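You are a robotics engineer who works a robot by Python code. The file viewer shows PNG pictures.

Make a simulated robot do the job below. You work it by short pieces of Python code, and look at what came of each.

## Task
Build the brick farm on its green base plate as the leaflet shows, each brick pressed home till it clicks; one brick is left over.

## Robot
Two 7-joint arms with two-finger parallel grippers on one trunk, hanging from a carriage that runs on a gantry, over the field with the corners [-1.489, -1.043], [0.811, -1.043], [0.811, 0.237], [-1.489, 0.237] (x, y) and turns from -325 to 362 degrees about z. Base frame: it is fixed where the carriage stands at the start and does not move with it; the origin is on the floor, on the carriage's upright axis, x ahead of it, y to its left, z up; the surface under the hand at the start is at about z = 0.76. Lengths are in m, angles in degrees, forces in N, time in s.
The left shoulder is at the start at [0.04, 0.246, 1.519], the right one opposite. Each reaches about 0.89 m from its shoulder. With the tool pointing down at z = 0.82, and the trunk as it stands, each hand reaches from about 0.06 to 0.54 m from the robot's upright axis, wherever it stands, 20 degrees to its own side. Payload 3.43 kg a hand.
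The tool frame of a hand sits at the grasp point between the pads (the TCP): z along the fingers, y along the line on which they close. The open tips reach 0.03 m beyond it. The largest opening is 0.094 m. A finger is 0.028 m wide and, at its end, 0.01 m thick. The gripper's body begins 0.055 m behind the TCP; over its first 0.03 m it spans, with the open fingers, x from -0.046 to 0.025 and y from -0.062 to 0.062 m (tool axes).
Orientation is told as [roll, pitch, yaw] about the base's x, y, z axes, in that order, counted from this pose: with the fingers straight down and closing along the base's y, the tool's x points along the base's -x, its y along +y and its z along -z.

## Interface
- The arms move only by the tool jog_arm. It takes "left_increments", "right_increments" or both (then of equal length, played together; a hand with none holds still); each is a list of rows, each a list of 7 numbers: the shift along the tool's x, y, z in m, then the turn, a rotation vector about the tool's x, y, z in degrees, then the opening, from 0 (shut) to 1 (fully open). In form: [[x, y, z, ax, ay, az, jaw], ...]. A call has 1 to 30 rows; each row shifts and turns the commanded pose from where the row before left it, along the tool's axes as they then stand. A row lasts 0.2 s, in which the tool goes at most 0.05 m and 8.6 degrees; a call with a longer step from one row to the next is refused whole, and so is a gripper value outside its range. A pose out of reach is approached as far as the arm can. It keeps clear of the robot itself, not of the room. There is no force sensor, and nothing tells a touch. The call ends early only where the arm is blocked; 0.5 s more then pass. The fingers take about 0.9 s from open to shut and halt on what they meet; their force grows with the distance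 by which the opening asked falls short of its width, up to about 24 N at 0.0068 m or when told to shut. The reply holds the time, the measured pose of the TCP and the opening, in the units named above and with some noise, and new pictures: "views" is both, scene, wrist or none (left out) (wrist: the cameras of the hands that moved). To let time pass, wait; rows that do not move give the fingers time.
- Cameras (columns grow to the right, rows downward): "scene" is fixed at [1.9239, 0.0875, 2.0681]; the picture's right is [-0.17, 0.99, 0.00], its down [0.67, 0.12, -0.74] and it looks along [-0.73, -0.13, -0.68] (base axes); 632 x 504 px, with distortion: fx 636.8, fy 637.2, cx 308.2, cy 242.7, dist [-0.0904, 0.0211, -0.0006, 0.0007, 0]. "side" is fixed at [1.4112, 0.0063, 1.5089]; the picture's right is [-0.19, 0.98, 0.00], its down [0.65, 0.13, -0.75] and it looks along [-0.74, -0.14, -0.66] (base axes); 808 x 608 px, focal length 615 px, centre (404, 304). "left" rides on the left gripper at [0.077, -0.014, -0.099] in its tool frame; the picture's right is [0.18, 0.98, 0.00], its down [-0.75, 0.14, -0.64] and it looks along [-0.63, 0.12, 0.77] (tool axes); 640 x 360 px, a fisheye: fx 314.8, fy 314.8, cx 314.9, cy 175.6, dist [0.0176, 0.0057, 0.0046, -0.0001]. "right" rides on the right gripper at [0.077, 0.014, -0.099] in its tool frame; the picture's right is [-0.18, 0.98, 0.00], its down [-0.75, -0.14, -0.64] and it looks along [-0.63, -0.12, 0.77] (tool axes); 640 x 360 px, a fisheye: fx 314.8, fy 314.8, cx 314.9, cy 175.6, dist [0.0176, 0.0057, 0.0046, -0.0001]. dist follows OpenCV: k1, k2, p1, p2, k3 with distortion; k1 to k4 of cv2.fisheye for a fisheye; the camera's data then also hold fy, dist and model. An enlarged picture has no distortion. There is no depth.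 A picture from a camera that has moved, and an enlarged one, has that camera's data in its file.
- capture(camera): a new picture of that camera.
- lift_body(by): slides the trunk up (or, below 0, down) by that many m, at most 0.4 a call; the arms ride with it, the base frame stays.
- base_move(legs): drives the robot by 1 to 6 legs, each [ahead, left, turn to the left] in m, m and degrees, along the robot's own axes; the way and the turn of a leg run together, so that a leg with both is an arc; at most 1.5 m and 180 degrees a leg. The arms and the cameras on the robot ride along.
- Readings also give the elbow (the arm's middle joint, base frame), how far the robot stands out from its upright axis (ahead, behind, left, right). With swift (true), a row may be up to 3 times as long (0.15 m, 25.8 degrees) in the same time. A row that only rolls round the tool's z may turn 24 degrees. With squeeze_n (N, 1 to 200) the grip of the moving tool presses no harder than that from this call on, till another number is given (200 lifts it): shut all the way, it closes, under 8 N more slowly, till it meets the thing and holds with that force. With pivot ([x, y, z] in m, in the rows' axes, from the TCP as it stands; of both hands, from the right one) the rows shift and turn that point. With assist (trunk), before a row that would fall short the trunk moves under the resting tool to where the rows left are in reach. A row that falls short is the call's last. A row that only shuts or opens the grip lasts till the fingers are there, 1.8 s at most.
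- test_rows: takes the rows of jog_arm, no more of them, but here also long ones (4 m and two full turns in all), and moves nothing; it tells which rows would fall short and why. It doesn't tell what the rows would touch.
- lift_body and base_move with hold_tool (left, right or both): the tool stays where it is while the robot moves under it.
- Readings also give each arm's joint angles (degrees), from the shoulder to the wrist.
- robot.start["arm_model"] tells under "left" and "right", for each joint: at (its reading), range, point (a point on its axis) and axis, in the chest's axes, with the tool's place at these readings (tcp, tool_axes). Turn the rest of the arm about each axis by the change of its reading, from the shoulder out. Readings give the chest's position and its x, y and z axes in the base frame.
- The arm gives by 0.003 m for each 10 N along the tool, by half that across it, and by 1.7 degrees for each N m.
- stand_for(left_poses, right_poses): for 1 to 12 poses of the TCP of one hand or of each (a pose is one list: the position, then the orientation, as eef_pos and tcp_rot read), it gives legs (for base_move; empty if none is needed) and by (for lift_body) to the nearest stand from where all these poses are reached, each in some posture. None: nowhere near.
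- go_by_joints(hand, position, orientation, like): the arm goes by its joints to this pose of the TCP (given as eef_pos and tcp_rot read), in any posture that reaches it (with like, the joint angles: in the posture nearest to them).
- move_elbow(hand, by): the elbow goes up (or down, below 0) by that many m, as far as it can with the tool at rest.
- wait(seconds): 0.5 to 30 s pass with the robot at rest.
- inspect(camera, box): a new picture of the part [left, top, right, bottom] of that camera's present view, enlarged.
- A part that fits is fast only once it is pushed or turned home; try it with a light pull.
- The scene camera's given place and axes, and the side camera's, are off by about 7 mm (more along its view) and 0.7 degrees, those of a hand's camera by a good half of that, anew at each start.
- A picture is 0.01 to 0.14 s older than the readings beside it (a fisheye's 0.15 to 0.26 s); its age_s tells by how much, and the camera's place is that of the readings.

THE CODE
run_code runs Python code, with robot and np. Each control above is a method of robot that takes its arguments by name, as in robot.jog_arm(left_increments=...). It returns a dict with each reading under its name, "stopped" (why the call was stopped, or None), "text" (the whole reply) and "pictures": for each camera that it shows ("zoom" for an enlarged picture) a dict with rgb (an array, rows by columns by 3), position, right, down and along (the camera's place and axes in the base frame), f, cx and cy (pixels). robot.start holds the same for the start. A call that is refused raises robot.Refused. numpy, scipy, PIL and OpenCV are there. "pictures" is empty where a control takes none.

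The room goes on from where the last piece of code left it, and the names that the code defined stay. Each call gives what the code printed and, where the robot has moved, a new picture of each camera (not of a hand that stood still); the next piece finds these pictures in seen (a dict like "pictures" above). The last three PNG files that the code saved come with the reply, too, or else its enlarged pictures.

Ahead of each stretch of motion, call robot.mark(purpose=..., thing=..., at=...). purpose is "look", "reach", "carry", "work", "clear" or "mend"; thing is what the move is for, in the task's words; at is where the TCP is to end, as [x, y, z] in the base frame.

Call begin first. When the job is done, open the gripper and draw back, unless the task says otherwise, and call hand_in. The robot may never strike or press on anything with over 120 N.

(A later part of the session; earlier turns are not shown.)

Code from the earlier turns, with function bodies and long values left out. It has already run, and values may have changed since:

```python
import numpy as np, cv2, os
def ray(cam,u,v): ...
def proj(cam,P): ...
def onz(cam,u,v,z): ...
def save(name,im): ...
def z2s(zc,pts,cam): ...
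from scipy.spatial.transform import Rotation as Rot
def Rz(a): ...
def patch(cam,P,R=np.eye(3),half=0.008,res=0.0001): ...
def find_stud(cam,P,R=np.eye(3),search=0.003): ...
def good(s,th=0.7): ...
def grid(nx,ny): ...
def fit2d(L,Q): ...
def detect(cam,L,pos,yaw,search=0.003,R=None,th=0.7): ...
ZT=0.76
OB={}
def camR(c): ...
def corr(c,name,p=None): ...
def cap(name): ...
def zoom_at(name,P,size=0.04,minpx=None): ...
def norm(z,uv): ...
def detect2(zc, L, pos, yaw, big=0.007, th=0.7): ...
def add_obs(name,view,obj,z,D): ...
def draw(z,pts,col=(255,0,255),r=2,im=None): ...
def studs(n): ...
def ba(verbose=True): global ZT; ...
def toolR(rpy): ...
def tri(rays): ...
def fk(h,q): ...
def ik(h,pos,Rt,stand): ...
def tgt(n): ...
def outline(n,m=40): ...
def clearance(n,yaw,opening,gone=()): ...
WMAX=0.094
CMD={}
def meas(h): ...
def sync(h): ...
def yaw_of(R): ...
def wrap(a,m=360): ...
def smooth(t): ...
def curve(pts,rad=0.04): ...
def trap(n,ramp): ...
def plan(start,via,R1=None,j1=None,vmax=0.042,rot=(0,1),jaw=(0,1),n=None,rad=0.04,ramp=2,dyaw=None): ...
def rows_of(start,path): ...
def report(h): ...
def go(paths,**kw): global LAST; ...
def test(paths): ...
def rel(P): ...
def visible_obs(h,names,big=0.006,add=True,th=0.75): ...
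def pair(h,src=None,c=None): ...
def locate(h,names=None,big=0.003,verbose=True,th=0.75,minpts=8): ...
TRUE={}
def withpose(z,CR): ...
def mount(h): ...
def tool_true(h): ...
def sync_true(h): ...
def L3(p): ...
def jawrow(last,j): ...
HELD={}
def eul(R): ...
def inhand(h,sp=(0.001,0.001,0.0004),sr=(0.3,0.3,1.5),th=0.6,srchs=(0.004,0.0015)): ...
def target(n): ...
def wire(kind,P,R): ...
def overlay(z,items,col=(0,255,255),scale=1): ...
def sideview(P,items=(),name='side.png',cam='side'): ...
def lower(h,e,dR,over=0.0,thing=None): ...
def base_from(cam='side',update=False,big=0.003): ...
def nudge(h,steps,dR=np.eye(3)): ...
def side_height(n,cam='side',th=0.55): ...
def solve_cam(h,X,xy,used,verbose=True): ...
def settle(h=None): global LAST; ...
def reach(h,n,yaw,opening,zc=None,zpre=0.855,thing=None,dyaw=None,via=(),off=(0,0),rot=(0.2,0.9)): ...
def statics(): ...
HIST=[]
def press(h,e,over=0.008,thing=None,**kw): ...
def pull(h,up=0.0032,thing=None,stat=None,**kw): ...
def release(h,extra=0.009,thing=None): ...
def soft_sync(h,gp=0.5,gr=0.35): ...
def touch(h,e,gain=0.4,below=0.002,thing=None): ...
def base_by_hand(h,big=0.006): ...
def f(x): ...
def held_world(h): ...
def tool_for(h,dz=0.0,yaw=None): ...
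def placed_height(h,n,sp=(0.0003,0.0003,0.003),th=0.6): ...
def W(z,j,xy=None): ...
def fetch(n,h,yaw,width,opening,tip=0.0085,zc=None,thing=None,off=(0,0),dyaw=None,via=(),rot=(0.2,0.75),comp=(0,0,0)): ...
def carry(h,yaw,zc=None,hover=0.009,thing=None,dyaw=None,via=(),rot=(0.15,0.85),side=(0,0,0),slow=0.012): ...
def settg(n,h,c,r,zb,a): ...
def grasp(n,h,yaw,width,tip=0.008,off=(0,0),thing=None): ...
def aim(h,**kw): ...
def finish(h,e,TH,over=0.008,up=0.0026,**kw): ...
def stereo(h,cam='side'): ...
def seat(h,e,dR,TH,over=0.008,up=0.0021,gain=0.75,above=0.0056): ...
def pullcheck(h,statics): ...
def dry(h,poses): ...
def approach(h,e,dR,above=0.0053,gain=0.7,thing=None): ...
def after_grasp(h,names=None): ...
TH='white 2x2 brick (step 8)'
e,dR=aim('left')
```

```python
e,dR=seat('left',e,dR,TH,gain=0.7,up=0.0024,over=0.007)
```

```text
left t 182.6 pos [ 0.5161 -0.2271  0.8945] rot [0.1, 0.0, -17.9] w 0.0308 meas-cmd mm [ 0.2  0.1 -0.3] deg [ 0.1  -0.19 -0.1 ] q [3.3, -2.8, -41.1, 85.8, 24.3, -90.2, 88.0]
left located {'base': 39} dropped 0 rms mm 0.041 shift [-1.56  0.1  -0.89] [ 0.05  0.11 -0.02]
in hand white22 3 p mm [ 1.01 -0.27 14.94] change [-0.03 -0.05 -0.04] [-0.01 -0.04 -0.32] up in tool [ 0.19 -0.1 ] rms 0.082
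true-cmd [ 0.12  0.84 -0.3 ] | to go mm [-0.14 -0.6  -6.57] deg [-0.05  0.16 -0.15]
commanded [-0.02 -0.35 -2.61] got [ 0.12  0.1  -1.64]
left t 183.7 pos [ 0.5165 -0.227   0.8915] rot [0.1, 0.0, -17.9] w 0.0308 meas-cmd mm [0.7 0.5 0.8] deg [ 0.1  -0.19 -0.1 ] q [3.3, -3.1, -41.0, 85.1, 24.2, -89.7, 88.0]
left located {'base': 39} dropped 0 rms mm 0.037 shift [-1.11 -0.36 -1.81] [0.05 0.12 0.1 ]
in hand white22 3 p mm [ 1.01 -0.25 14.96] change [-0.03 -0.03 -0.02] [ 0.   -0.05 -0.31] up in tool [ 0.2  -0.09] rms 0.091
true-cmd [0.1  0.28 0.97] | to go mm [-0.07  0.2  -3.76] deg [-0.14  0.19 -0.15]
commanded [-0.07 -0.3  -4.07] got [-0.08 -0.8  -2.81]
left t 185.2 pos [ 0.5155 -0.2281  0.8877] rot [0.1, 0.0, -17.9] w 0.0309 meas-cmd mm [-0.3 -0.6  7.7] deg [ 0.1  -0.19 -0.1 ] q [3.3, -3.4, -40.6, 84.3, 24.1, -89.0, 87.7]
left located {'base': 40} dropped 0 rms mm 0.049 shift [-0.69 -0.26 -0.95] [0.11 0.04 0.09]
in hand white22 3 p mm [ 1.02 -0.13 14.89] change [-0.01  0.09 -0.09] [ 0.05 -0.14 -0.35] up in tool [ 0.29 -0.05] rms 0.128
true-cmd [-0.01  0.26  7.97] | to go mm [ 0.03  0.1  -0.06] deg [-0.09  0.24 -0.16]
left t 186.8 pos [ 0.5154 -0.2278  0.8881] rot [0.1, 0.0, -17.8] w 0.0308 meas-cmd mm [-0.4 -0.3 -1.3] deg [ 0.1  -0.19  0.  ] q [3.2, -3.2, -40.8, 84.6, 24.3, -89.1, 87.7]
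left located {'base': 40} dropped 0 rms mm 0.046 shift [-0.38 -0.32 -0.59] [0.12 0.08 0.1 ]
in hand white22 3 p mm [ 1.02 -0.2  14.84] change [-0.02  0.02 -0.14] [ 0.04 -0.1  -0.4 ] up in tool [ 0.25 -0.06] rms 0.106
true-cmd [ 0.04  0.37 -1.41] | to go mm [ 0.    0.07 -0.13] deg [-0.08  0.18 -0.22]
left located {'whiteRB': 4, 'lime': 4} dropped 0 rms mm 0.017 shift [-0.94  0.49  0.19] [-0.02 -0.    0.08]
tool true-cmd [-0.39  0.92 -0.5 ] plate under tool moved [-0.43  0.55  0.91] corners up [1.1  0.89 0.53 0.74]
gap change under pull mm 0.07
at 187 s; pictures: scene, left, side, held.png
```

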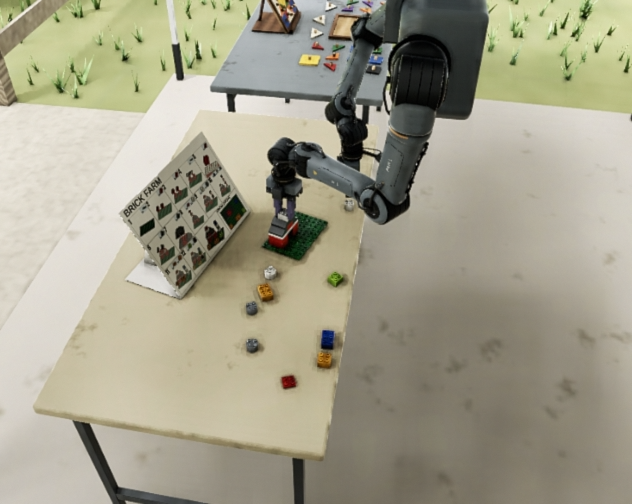

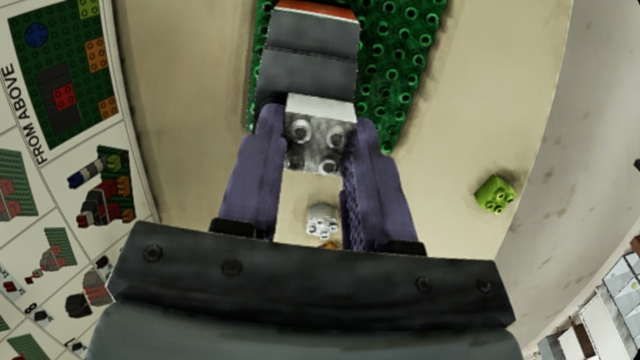

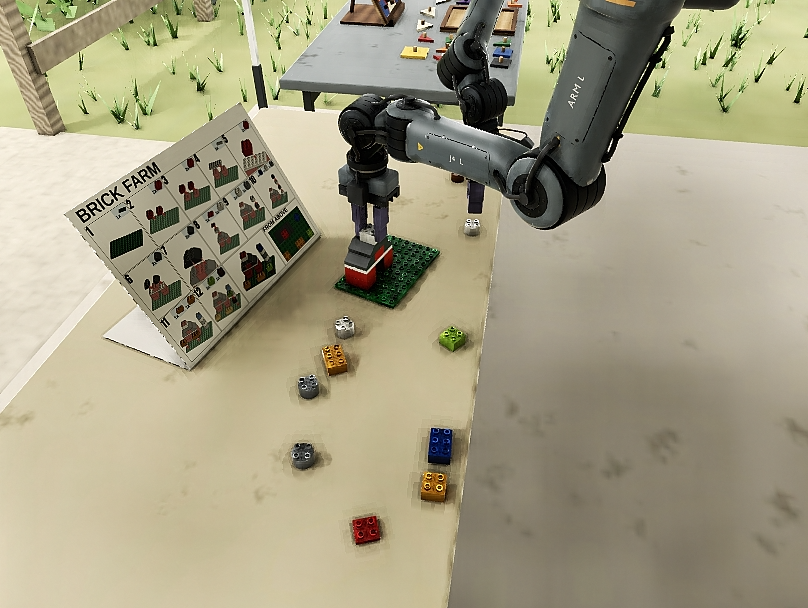

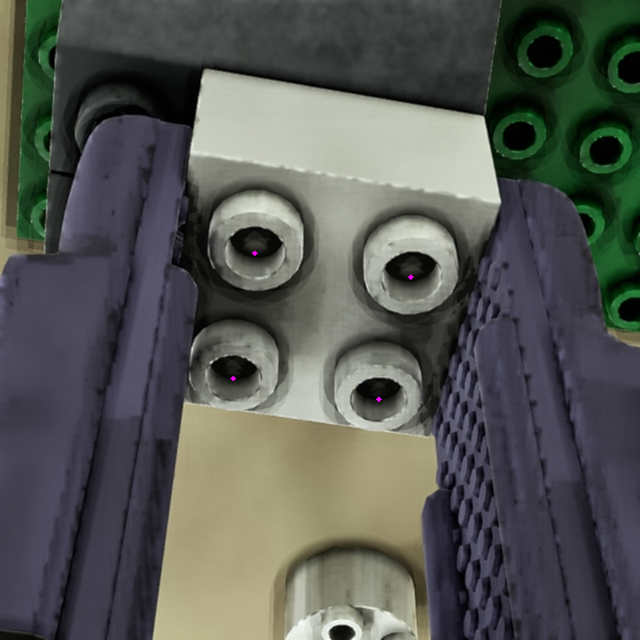

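```python
release('left',thing=TH); TH='red 2x2 plate (step 8)'
print(clearance('rplate',OB['rplate']['yaw']-90,0.046))
def reach(h,n,yaw,opening,zc=None,zpre=0.855,thing=None,dyaw=None,via=(),off=(0,0),rot=(0.2,0.9)):
    o=OB[n]; P=np.r_[o['pos'][:2],zpre]+Rz(o['yaw'])@[*off,0]; p0=CMD[h]['p']; zc=max(p0[2]+0.055,zpre+0.02) if zc is None else zc
    robot.mark(purpose='reach',thing=thing or n,at=L3(P))
    path=plan(CMD[h],[[*p0[:2],zc],*via,[*P[:2],max(zpre+0.025,min(zc,zpre+0.06))],P+[0,0,0.005]],toolR([0,0,yaw]),opening/WMAX,rot=rot,jaw=(0.3,0.8),dyaw=dyaw,rad=0.05)
    path+=[dict(path[-1],p=P)]
    r=robot.test_rows(**{h+'_increments':rows_of(CMD[h],path[:30])})
    print(len(path),'rows',r['text'],'yaw',round(yaw_of(CMD[h]['R']),1),'->',round(yaw,1))
    if 'short' in r['text']: raise RuntimeError('reach')
    go({h:path})
reach('left','rplate',OB['rplate']['yaw']-90,0.046,zpre=0.812,zc=0.93,thing=TH); settle()
locate('left',statics(),big=0.004); p,R=tool_true('left'); print(np.round((p-CMD['left']['p'])*1000,2),eul(R@CMD['left']['R'].T))
base_from(update=True,big=0.005); side_height('white22')
```

```text
left t 188.1 pos [ 0.5157 -0.2288  0.8841] rot [0.2, 0.0, -17.8] w 0.0407 meas-cmd mm [-0.1 -1.3 -3.1] deg [ 0.2  -0.22  0.  ] q [3.2, -3.4, -40.6, 84.1, 24.2, -88.7, 87.6]
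(np.float64(46.8), 'or22')
18 rows every row is in reach yaw -17.8 -> 22.5
left t 192.2 pos [ 1.0293 -0.1198  0.8125] rot [-0.1, -0.2, 22.4] w 0.0456 meas-cmd mm [ 1.7 -1.1  0.5] deg [-0.02 -0.22 -0.08] q [0.1, -4.9, 49.5, 81.5, 15.8, -77.2, 46.4]
left located {'blue23': 6, 'or22': 4, 'rplate': 4} dropped 0 rms mm 0.03 shift [-0.11  0.02 -0.62] [-0.05 -0.12  0.05]
[0.77 0.22 1.46] [-0.05 -0.28  0.01]
base by side 57 moved mm [-0.29  0.2 ] deg 0.0 scale 1.0007 rms 0.09
white22 side (stud, high by, aside) mm [(0.0, 0.09, 0.07), (1.0, 0.03, 0.04), (2.0, 0.16, 0.03), (3.0, 0.11, 0.05)]
at 193 s; pictures: scene, left, side, 944_zoom.png, 946_zoom.png, 948_zoom.png
```

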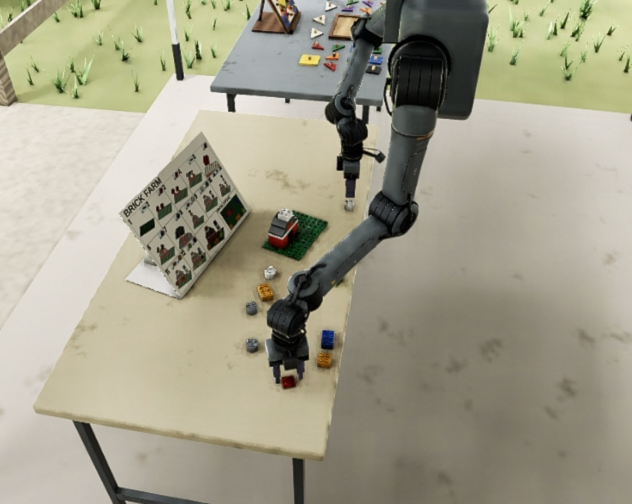

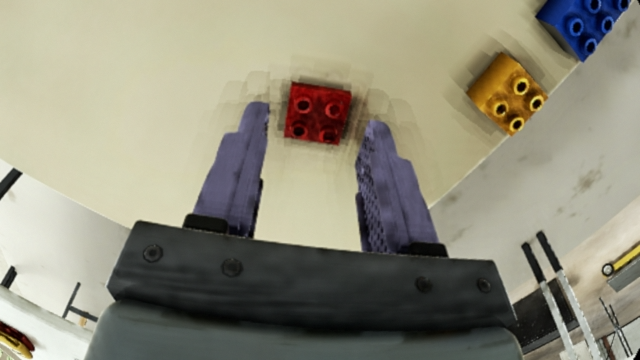

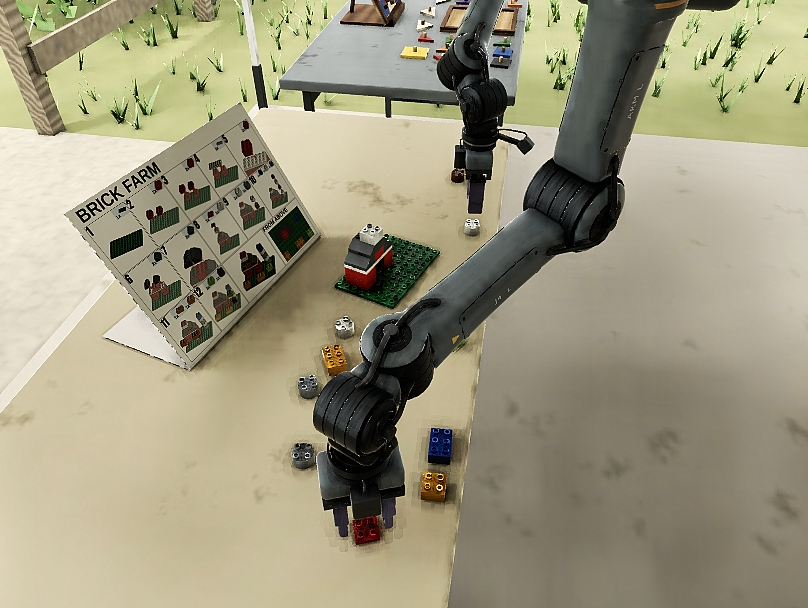

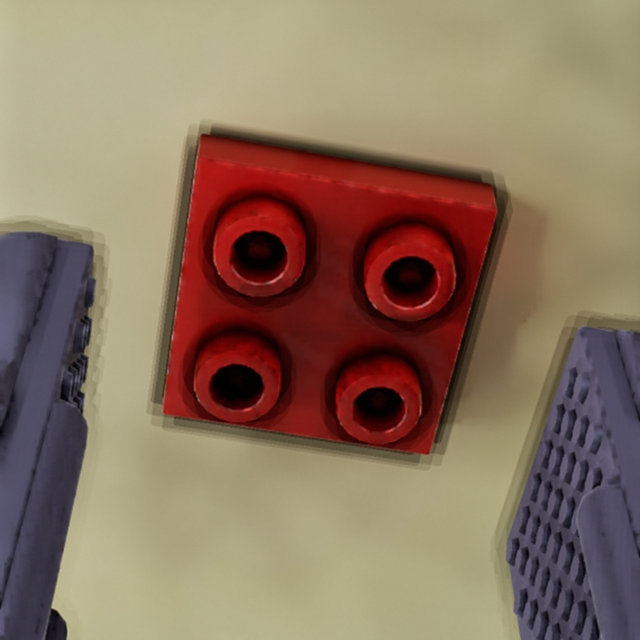

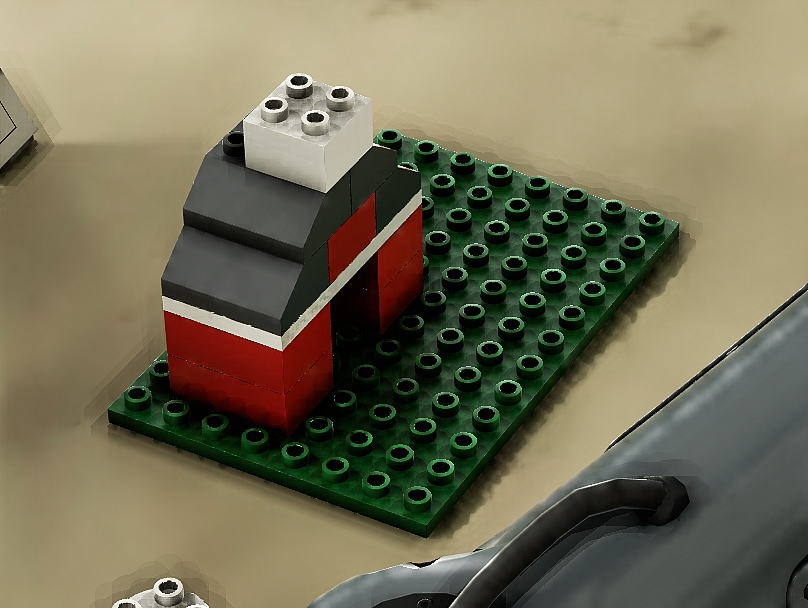

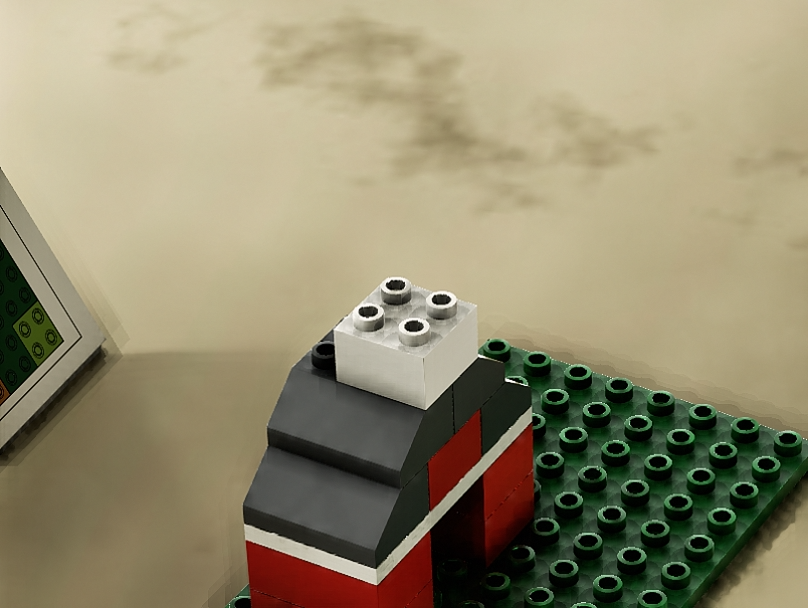

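```python
soft_sync('left',0.6,0.3)
grasp('rplate','left',OB['rplate']['yaw']-90,0.032,tip=0.0024,thing=TH); after_grasp('left')
tipz=(tool_true('left')[0][2]-0.03-ZT-0.0005)*1000; print('tips above table mm',round(tipz,2))
if tipz<3.3:
    carry('left',-18,hover=0.009,thing=TH,zc=0.94); settle(); e,dR=aim('left'); soft_sync('left',0.3,0.3); stereo('left')
```

```text
left true-cmd mm [0.77 0.22 1.46] deg [-0.05 -0.28  0.01]
left t 194.1 pos [ 1.0275 -0.1193  0.7919] rot [0.0, -0.2, 22.4] w 0.031 meas-cmd mm [-0.1 -0.6 -0.5] deg [ 0.08 -0.18 -0.08] q [1.5, -4.5, 50.7, 76.7, 14.9, -73.5, 46.3]
left located {'or22': 4} dropped 0 rms mm 0.007 shift [-1.11 -0.67 -0.83] [-0.02  0.02  0.01]
true-cmd [-0.73 -1.1  -0.6 ] [ 0.05 -0.29  0.01]
in hand rplate 4 p mm [-1.12 -0.21 20.87] change [-0.13 -0.97 -0.03] [ 0.01 -0.06  0.08] up in tool [-0.22 -0.05] rms 0.072
tips above table mm 1.3
20 rows every row is in reach yaw 22.5 -> -17.8
left t 199.0 pos [ 0.5139 -0.2256  0.9076] rot [-0.1, -0.2, -17.8] w 0.031 meas-cmd mm [ 0.4  0.6 -1.7] deg [-0.04  0.04  0.02] q [3.2, -1.6, -40.8, 89.0, 15.3, -92.6, 96.7]
left located {'base': 40} dropped 0 rms mm 0.056 shift [-0.81 -0.26  0.07] [-0.01  0.02  0.01]
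in hand rplate 3 p mm [-1.13 -0.27 20.67] change [-0.01 -0.06 -0.19] [ 0.01 -0.03 -0.4 ] up in tool [-0.19 -0.04] rms 0.042
true-cmd [ 0.43  1.6  -0.74] | to go mm [-0.42 -1.53 -8.46] deg [ 0.03  0.01 -0.39]
left true-cmd mm [ 0.43  1.6  -0.74] deg [-0.01  0.02 -0.01]
stereo minus estimate, tool axes mm [[0.13, 0.03, -0.2], [0.14, -0.12, -0.23]]
at 199 s; pictures: scene, left, side, held.png
```

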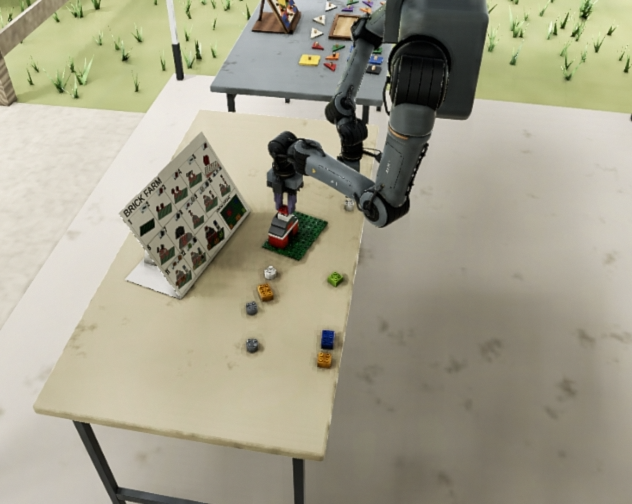

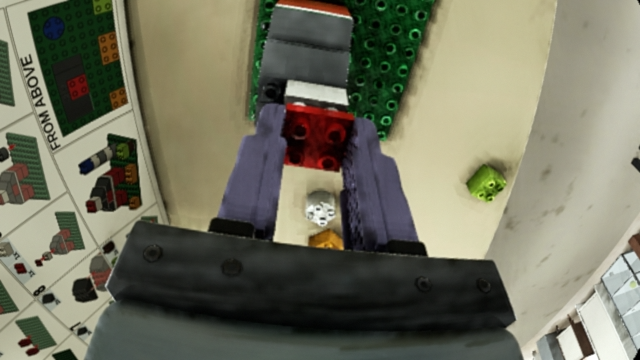

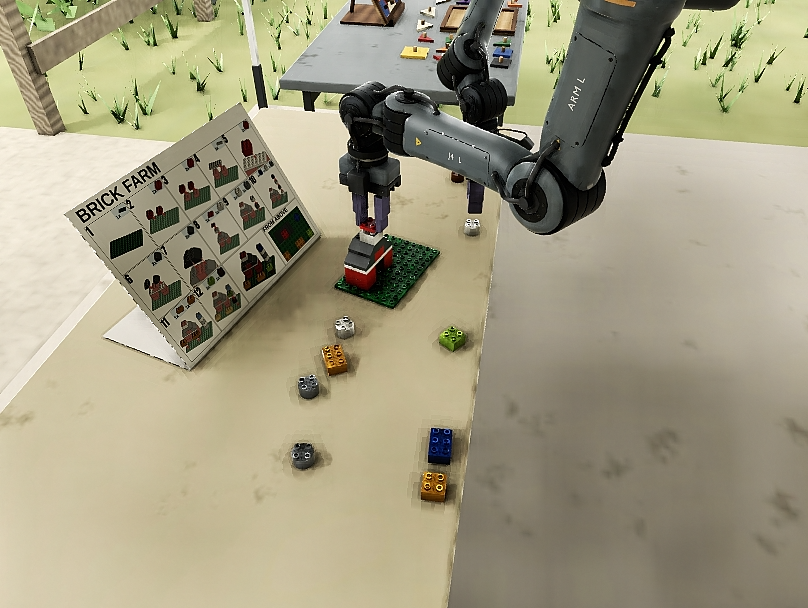

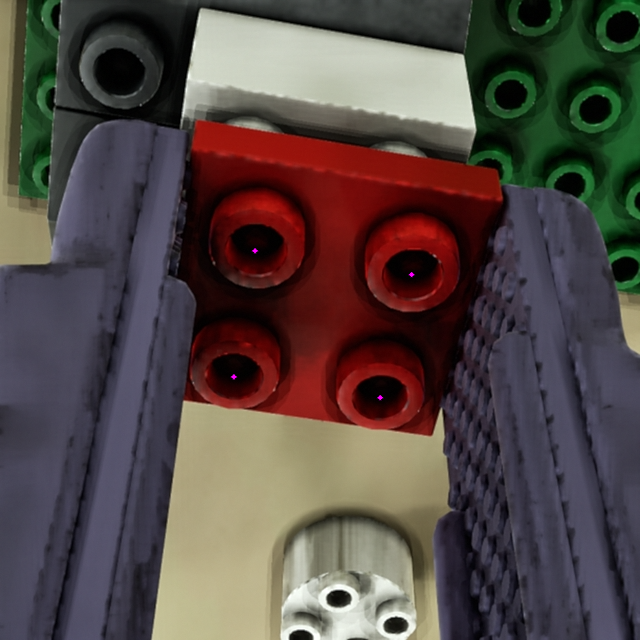

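```python
e,dR=seat('left',e,dR,TH,gain=0.7,up=0.0025,over=0.006); sideview(tgt('rplate'),[],'s1.png')
```

```text
left t 200.2 pos [ 0.5144 -0.2271  0.9049] rot [-0.1, -0.2, -17.8] w 0.031 meas-cmd mm [ 1.1 -0.3 -1.3] deg [-0.04  0.03  0.02] q [3.4, -1.9, -40.7, 88.2, 15.3, -92.1, 96.6]
left located {'base': 39} dropped 0 rms mm 0.046 shift [-1.15 -0.32 -0.82] [ 0.05 -0.01  0.09]
in hand rplate 3 p mm [-1.13 -0.27 20.68] change [-0.01 -0.06 -0.19] [ 0.01 -0.03 -0.43] up in tool [-0.19 -0.04] rms 0.042
true-cmd [-0.17  0.85 -0.78] | to go mm [ 0.35 -0.22 -5.33] deg [-0.02 -0.01 -0.44]
commanded [-0.29 -1.07 -2.86] got [-0.77 -1.31 -3.13]
left t 201.7 pos [ 0.5121 -0.2273  0.8996] rot [-0.1, -0.3, -17.8] w 0.031 meas-cmd mm [-1.2 -0.5  4.8] deg [-0.07 -0.06  0.02] q [3.4, -2.2, -40.6, 87.1, 15.3, -91.2, 96.5]
left located {'base': 39} dropped 0 rms mm 0.044 shift [ 0.69  0.44 -0.77] [0.02 0.03 0.01]
in hand rplate 4 p mm [-1.12 -0.18 20.8 ] change [ 0.    0.03 -0.07] [-0.01 -0.24  0.05] up in tool [ 0.02 -0.06] rms 0.099
true-cmd [-0.02  0.4   5.38] | to go mm [ 0.16  0.14 -0.05] deg [-0.02  0.27  0.09]
left t 203.1 pos [ 0.5113 -0.2264  0.9024] rot [-0.1, -0.2, -17.8] w 0.031 meas-cmd mm [-2.   0.4 -0.9] deg [-0.04  0.03  0.02] q [3.5, -2.1, -40.8, 87.6, 15.5, -91.7, 96.5]
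left located {'base': 39} dropped 0 rms mm 0.043 shift [ 0.91 -0.24 -3.79] [ 0.04  0.14 -0.06]
in hand rplate 3 p mm [-1.13 -0.24 20.68] change [-0.01 -0.03 -0.19] [ 0.03 -0.06 -0.38] up in tool [-0.16 -0.02] rms 0.051
true-cmd [ 0.09  0.66 -2.9 ] | to go mm [ 0.08 -0.03 -0.38] deg [ 0.07  0.02 -0.35]
left located {'whiteRB': 4, 'lime': 4} dropped 0 rms mm 0.017 shift [-0.96 -0.28 -1.15] [ 0.02  0.06 -0.02]
tool true-cmd [-1.63  0.65 -0.15] plate under tool moved [-1.72 -0.01  2.75] corners up [2.83 2.85 2.6  2.58]
gap change under pull mm 0.33
at 204 s; pictures: scene, left, side, held.png, s1.png
```

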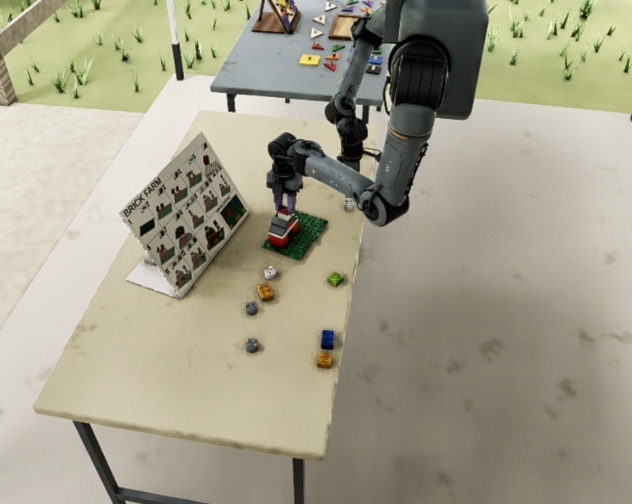

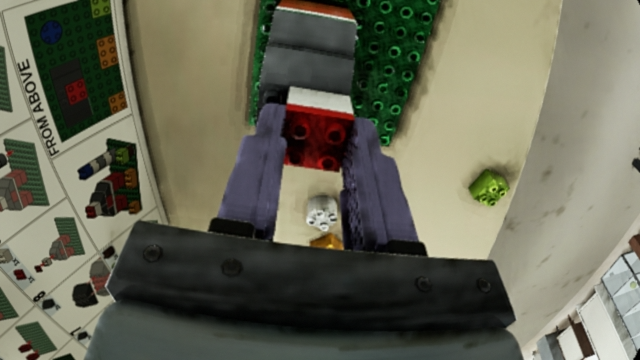

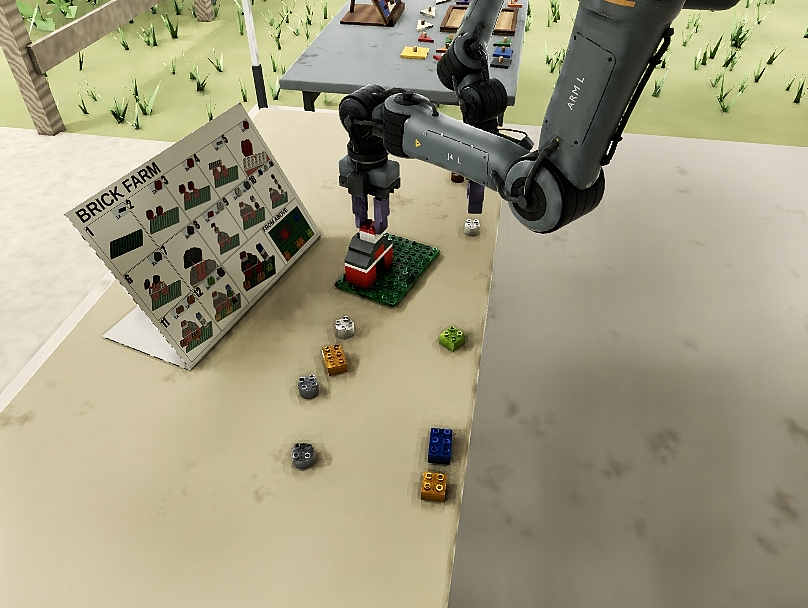

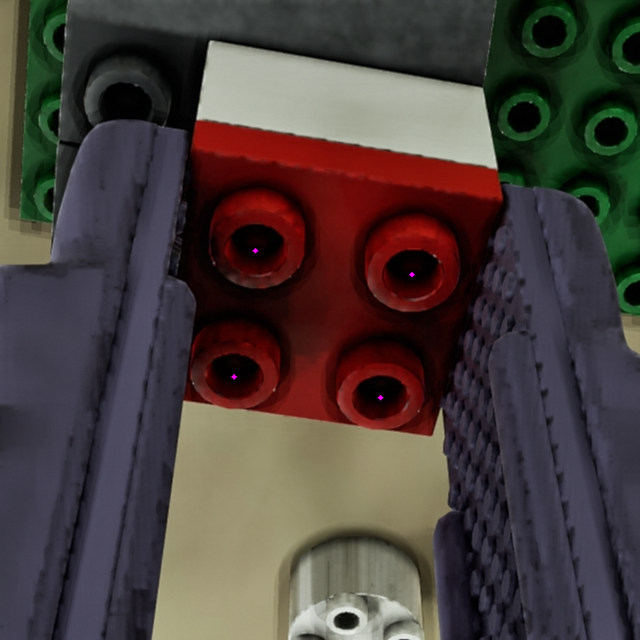

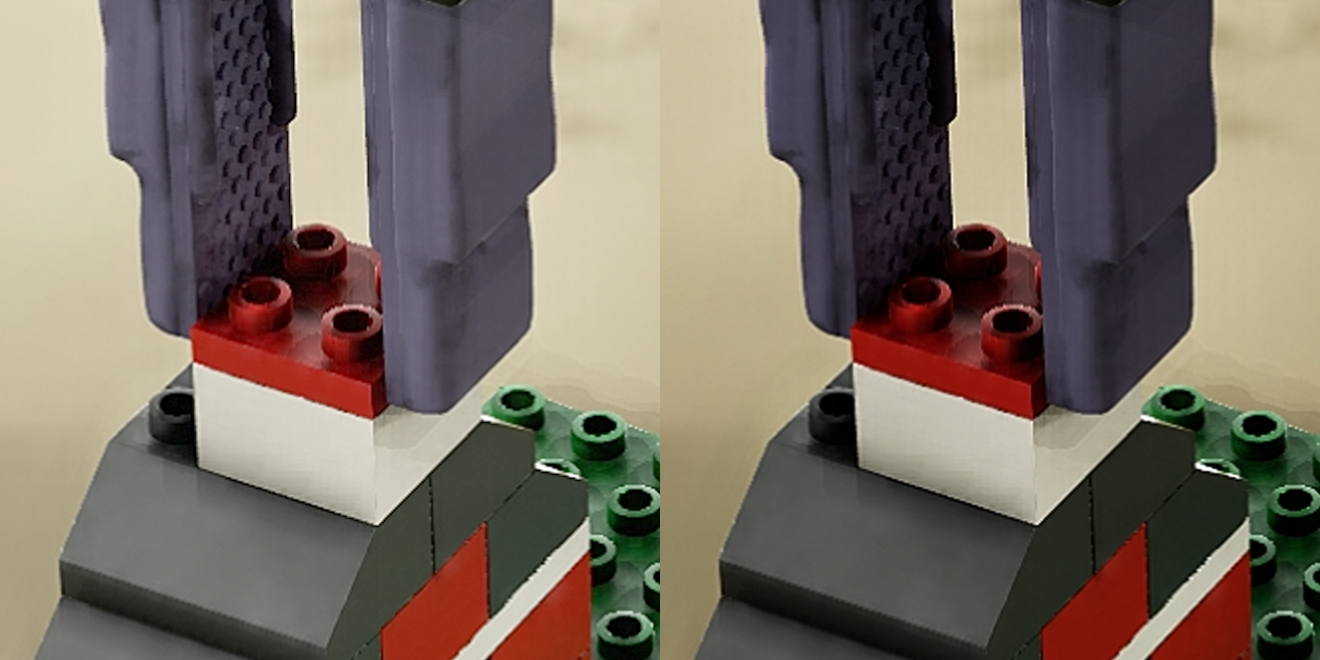

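```python
release('left',thing=TH); TH='grey round brick (step 9)'
print(clearance('greyRA',OB['greyRA']['yaw'],0.046))
fetch('greyRA','left',OB['greyRA']['yaw']-180,0.032,0.046,tip=0.009,zc=0.94,thing=TH)
base_from(update=True,big=0.005); side_height('rplate'); after_grasp('left')
```

```text
left t 204.5 pos [ 0.5116 -0.226   0.9005] rot [-0.2, -0.3, -17.8] w 0.041 meas-cmd mm [-1.7  0.8 -0.5] deg [-0.16 -0.03  0.02] q [3.4, -2.1, -40.7, 87.3, 15.5, -91.4, 96.5]
(np.float64(22.9), 'or23')
15 rows every row is in reach yaw -17.8 -> -58.7
left t 208.3 pos [ 0.814  -0.2619  0.7983] rot [-0.1, 0.1, -58.6] w 0.0305 meas-cmd mm [-0.4  0.1 -0.7] deg [0.03 0.14 0.06] q [0.4, 3.6, 6.5, 74.2, -13.9, -74.7, 37.3]
base by side 3 moved mm [-1.32  0.24] deg 0.05 scale 1.0004 rms 0.05
rplate side (stud, high by, aside) mm [(0.0, 0.11, 0.11), (1.0, 0.15, 0.1), (2.0, 0.16, 0.07), (3.0, 0.16, 0.08)]
left located {'or23': 6, 'greyRB': 4} dropped 0 rms mm 0.023 shift [-1.67  0.05 -0.78] [-0.01  0.17  0.03]
true-cmd [ 0.37  0.29 -0.77] [0.15 0.22 0.14]
in hand greyRA 4 p mm [-0.14 -0.23 14.56] change [-0.03  0.2   0.03] [ 0.01 -0.01 -0.01] up in tool [ 0.25 -0.1 ] rms 0.046
at 209 s; pictures: scene, left, side, held.png
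```

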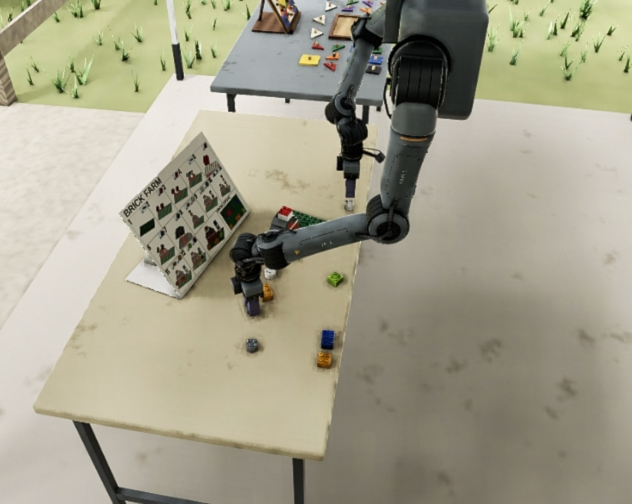

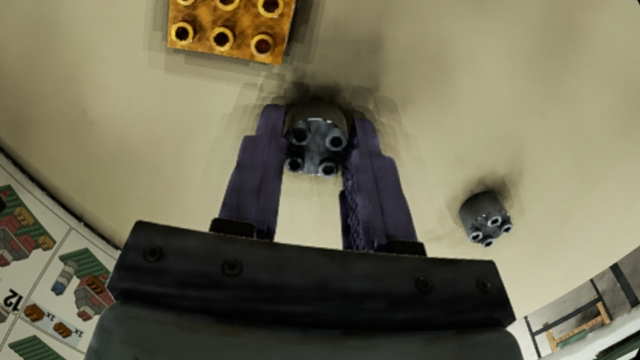

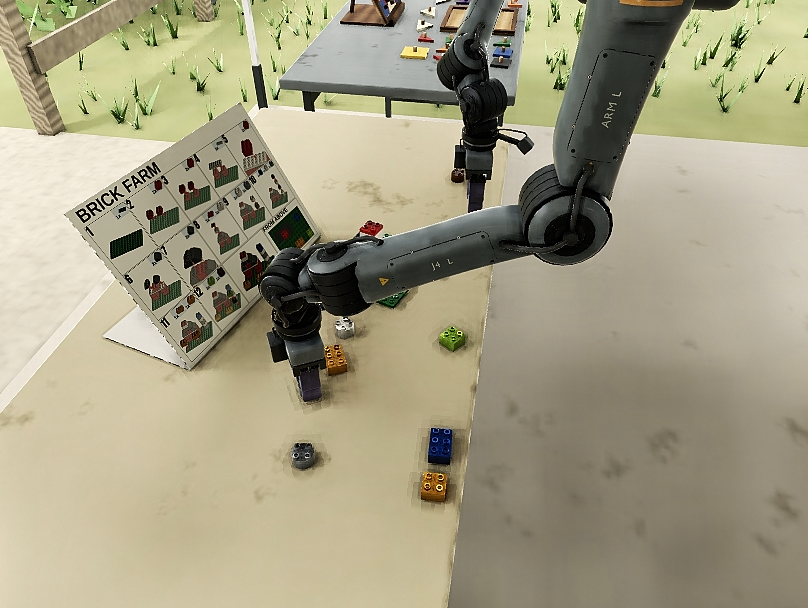

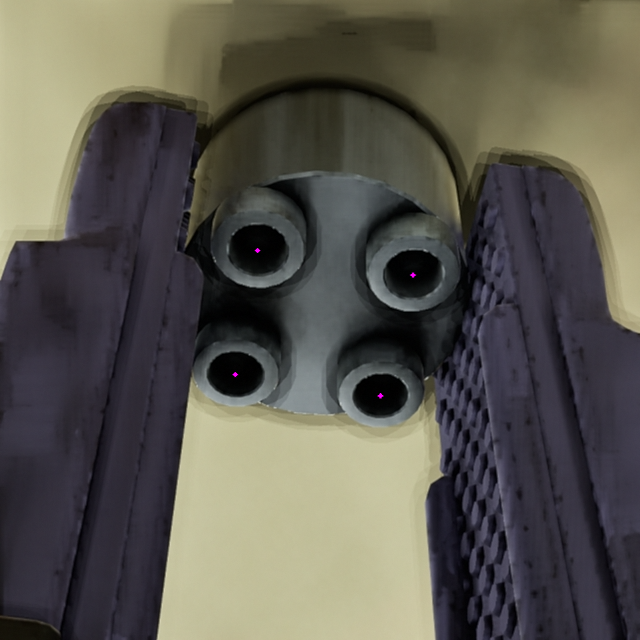

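```python
carry('left',-108,hover=0.009,thing=TH,zc=0.95,rot=(0.15,0.65)); settle(); e,dR=aim('left'); soft_sync('left',0.3,0.3)
```

```text
20 rows every row is in reach yaw -58.7 -> -107.7
left t 214.9 pos [ 0.4172 -0.2112  0.8128] rot [-0.2, 0.2, -107.8] w 0.0304 meas-cmd mm [ 0.4  1.3 -0.5] deg [-0.02  0.11 -0.06] q [49.7, -15.3, -109.5, 42.5, -56.0, -20.4, 129.5]
left located {'base': 49} dropped 0 rms mm 0.062 shift [-1.85  2.78 -1.57] [-0.06  0.05  0.09]
in hand greyRA 3 p mm [-0.17 -0.21 14.66] change [-0.03  0.02  0.1 ] [0.05 0.06 3.5 ] up in tool [ 0.19 -0.04] rms 0.052
true-cmd [-0.45  0.75  0.18] | to go mm [ 0.48 -0.7  -9.08] deg [-0.04 -0.23  3.45]
left true-cmd mm [-0.45  0.75  0.18] deg [-0.03  0.19  0.05]
at 215 s; pictures: scene, left, side, held.png
```

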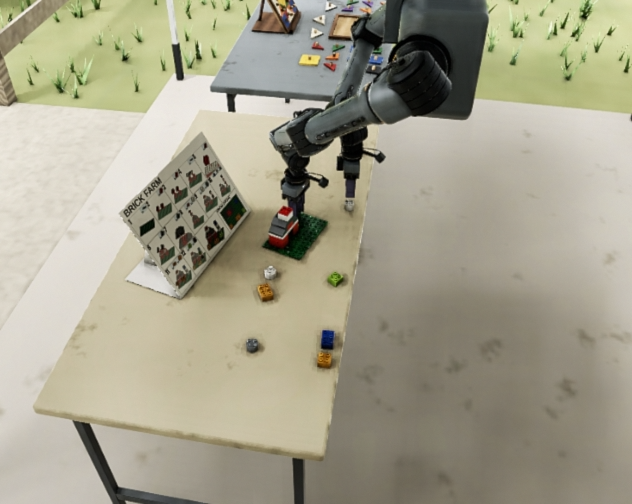

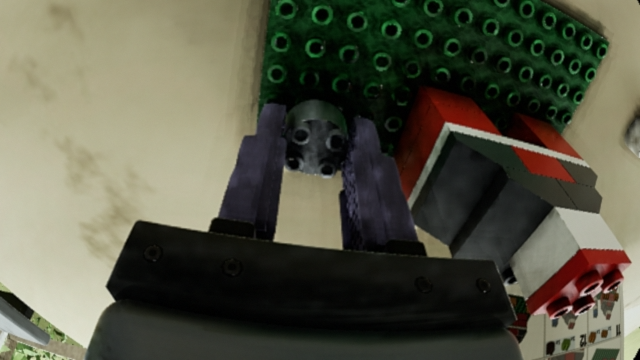

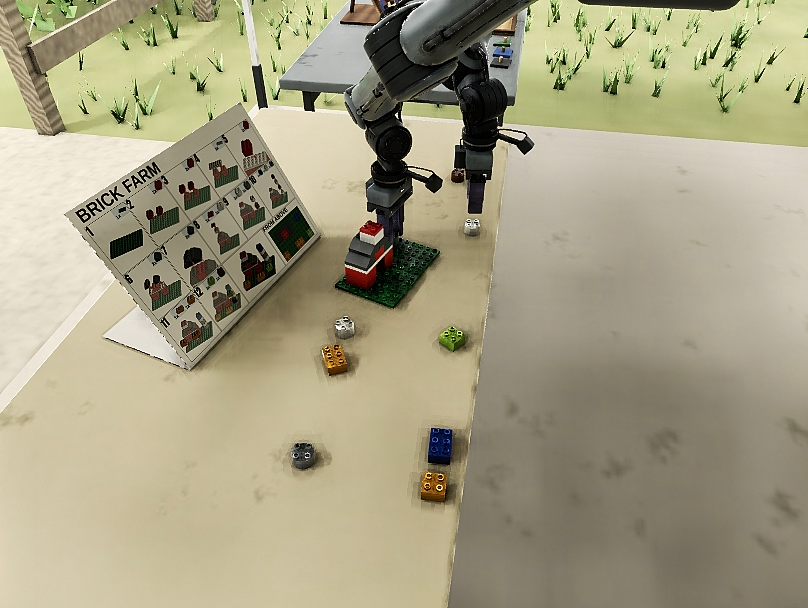

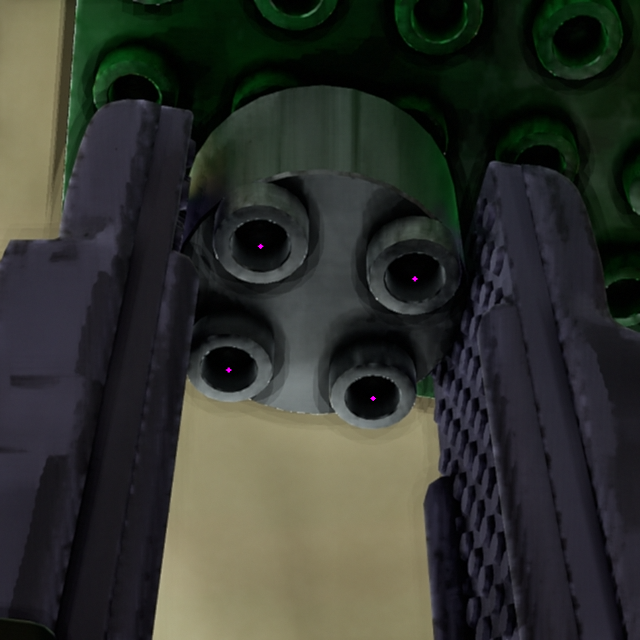

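```python
def rebase(h):
    H=HELD[h]; H['p0'],H['R0']=H['p'].copy(),H['R'].copy()
def approach(h,e,dR,above=0.0053,gain=0.7,thing=None):
    c=CMD[h]; d=np.array([gain*e[0],gain*e[1],min(0,e[2]+above)]); rv=Rot.from_matrix(dR).as_rotvec()
    rv=np.where(np.abs(rv)<np.radians(0.5),0,np.where(np.abs(rv)<np.radians(1),0.8*rv,rv)); H=HELD[h]; dR=Rot.from_rotvec(rv).as_matrix()
    P=c['p']+d+c['R']@H['p']-dR@c['R']@H['p']
    robot.mark(purpose='carry',thing=thing or H['n'],at=L3(P))
    go({h:[dict(p=c['p']+(P-c['p'])*[0.7,0.7,0.5],R=Rot.from_rotvec(0.7*rv).as_matrix()@c['R'],j=c['j']),dict(p=P,R=dR@c['R'],j=c['j'])]}); settle()
    e2,dR2=aim(h); HIST.append((h,H['n'],d*1000,(e-e2)*1000)); print('commanded',np.round(d*1000,2),'got',np.round((e-e2)*1000,2)); return e2,dR2
def seat(h,e,dR,TH,over=0.008,up=0.0021,gain=0.75,above=0.0056):
    e,dR=approach(h,e,dR,above=above,gain=gain,thing=TH)
    if np.hypot(*e[:2])>0.0013 or np.abs(eul(dR)).max()>1.2: print('too far aside'); return e,dR
    if np.hypot(*e[:2])>0.0005:
        e,dR=touch(h,e,gain=0.5,thing=TH)
        if e[2]<-0.0036 and np.hypot(*e[:2])>0.0006: print('NOT ENTERED'); return e,dR
    return finish(h,e,TH,over=over,up=up)
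rebase('left'); e,dR=aim('left'); rebase('left')
e,dR=seat('left',e,dR,TH,gain=0.7,up=0.002,over=0.0065)
```

```text
left located {'base': 49} dropped 0 rms mm 0.063 shift [-1.85  2.77 -1.57] [-0.05  0.05  0.09]
in hand greyRA 4 p mm [-0.22 -0.27 14.69] change [-0.05 -0.06  0.04] [ 0.01  0.04 -0.11] up in tool [ 0.16 -0.03] rms 0.066
true-cmd [-0.31  0.52  0.12] | to go mm [ 0.56 -0.67 -9.04] deg [-0.08 -0.23  3.34]
left t 216.3 pos [ 0.4175 -0.2137  0.8091] rot [-0.1, 0.3, -104.4] w 0.0304 meas-cmd mm [ 0.4 -1.  -0.9] deg [ 0.06 -0.07 -0.02] q [48.8, -15.5, -108.6, 40.7, -55.6, -20.8, 130.9]
left located {'base': 49} dropped 0 rms mm 0.057 shift [-1.44  1.47 -1.83] [-0.02  0.01  0.04]
in hand greyRA 4 p mm [-0.27 -0.28 14.77] change [-0.05 -0.01  0.08] [ 0.02  0.02 -0.03] up in tool [ 0.14 -0.  ] rms 0.066
true-cmd [ 0.14 -0.18 -0.91] | to go mm [-0.26  0.54 -4.5 ] deg [-0.09 -0.23  0.05]
commanded [ 0.39 -0.47 -3.44] got [ 0.82 -1.22 -4.54]
left t 217.3 pos [ 0.4163 -0.2125  0.8077] rot [-0.1, 0.3, -104.4] w 0.0304 meas-cmd mm [-0.6 -0.  -0.3] deg [ 0.06 -0.07 -0.02] q [48.7, -15.6, -108.6, 40.7, -55.5, -20.9, 130.9]
left located {'base': 49} dropped 1 rms mm 0.062 shift [-1.3   2.51 -0.57] [0.04 0.13 0.15]
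in hand greyRA 4 p mm [-0.27 -0.28 14.77] change [-0.05 -0.01  0.07] [ 0.02  0.03 -0.02] up in tool [ 0.13 -0.  ] rms 0.065
true-cmd [0.2  0.09 0.42] | to go mm [-0.19  0.01 -3.83] deg [-0.05 -0.23 -0.07]
commanded [-0.13  0.27 -2.  ] got [-0.07  0.53 -0.67]
left t 218.9 pos [ 0.4164 -0.2145  0.8046] rot [0.2, 0.4, -104.5] w 0.0309 meas-cmd mm [-0.5 -2.   7. ] deg [ 0.08 -0.39 -0.12] q [47.9, -17.1, -108.8, 37.3, -55.1, -20.1, 129.4]
left located {'base': 46} dropped 1 rms mm 0.069 shift [-0.21  2.4  -0.73] [-0.04  0.1   0.05]
in hand greyRA 4 p mm [-0.26 -0.2  14.2 ] change [-0.03  0.07 -0.49] [ 0.04 -0.06 -0.11] up in tool [0.21 0.01] rms 0.067
true-cmd [-0.05 -0.14  6.45] | to go mm [-0.08  0.22 -0.09] deg [-0.07  0.01  0.07]
left t 220.5 pos [ 0.4144 -0.2094  0.8046] rot [-0.4, 0.2, -104.5] w 0.0304 meas-cmd mm [-2.5  3.1 -1.5] deg [ 0.04  0.24 -0.12] q [48.1, -16.3, -108.5, 38.9, -55.0, -20.6, 129.8]
left located {'base': 46} dropped 2 rms mm 0.063 shift [-0.14  2.08 -2.47] [-0.05 -0.4  -0.05]
in hand greyRA 4 p mm [-0.26 -0.22 14.2 ] change [-0.04  0.05 -0.49] [ 0.03 -0.04 -0.13] up in tool [0.2  0.01] rms 0.07
true-cmd [-0.09 -0.03 -1.91] | to go mm [-0.03  0.14 -0.16] deg [ 0.02  0.07 -0.11]
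left located {} dropped 0 rms mm None shift [0. 0. 0.] [0. 0. 0.]
tool true-cmd [-0.59 -2.03  0.53] plate under tool moved [-0.5  -2.    2.45] corners up [1.42 1.27 2.49 2.65]
gap change under pull mm 0.07
at 221 s; pictures: scene, left, side, held.png
```

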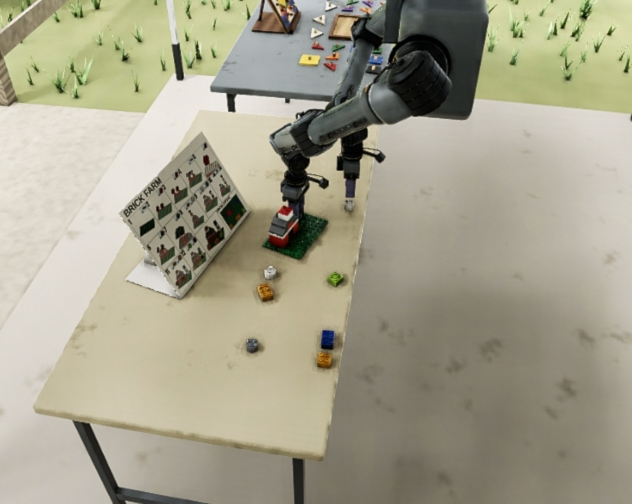

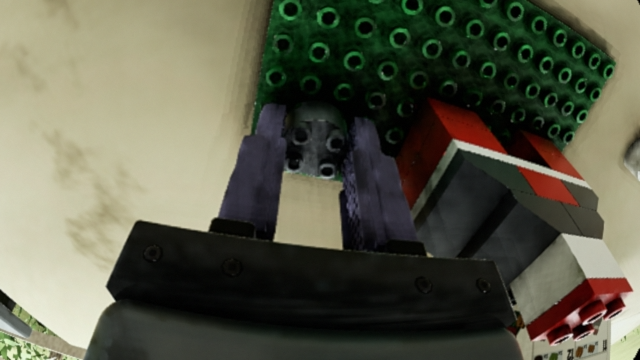

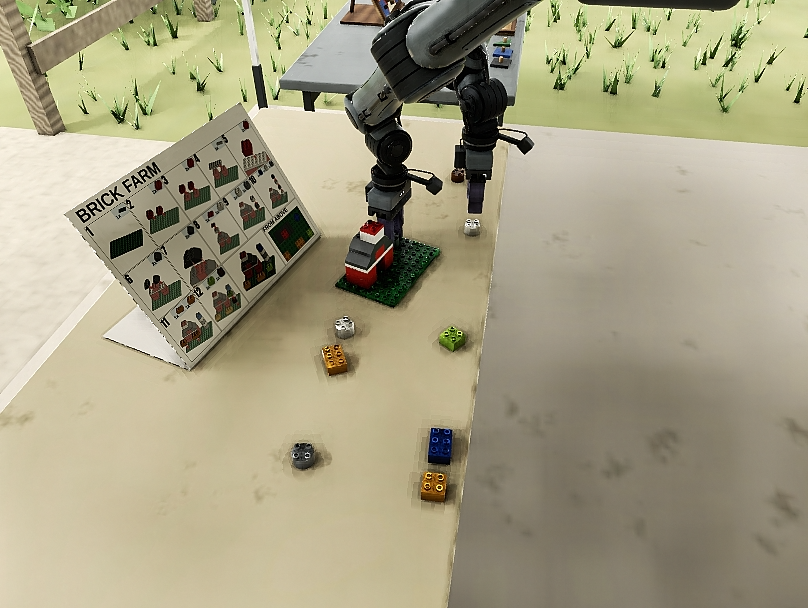

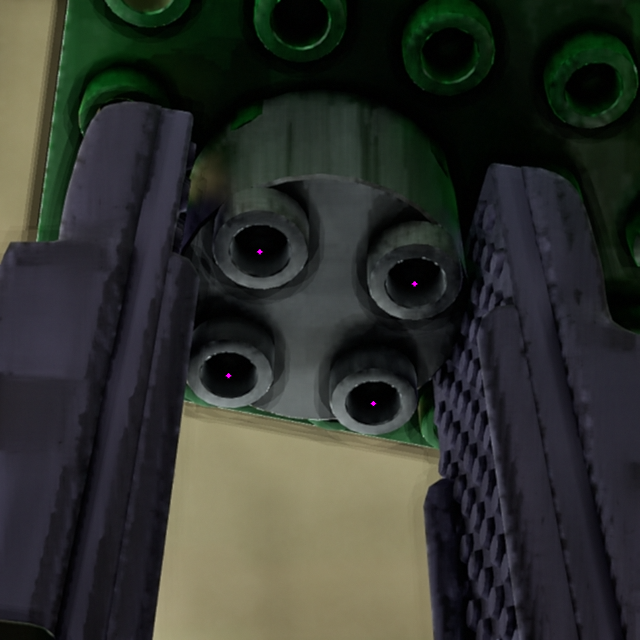

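```python
def witness(h):
    """plate lift as seen by the resting hand's camera"""
    locate(h,['base'],big=0.006); Cb,Rb=TRUE[h]; locate(h,statics(),big=0.004); Cs,Rs=TRUE[h]; M=Rs@Rb.T; o=OB['base']
    corners=o['pos']+np.array([[88,-56,0],[88,56,0],[-88,56,0],[-88,-56,0]])/1000@Rz(o['yaw']).T
    print('corners up',np.round(((corners-Cb)@M.T+Cs-corners)[:,2]*1000,2))
witness('right'); base_from(big=0.006)
```

```text
right located {'base': 23} dropped 0 rms mm 0.038 shift [ 0.63  1.09 -2.43] [-0.15 -0.27  0.05]
right located {'blueR': 3, 'brownR': 4, 'whiteRA': 3, 'whiteRB': 4, 'or23': 5} dropped 0 rms mm 0.054 shift [-0.19  0.73 -0.42] [0.04 0.04 0.04]
corners up [-0.18 -0.01  1.08  0.92]
base by side 48 moved mm [-3.04  0.12] deg 0.24 scale 1.0085 rms 0.63
at 221 s; pictures: 1048_zoom.png, 1049_zoom.png, 1051_zoom.png
```

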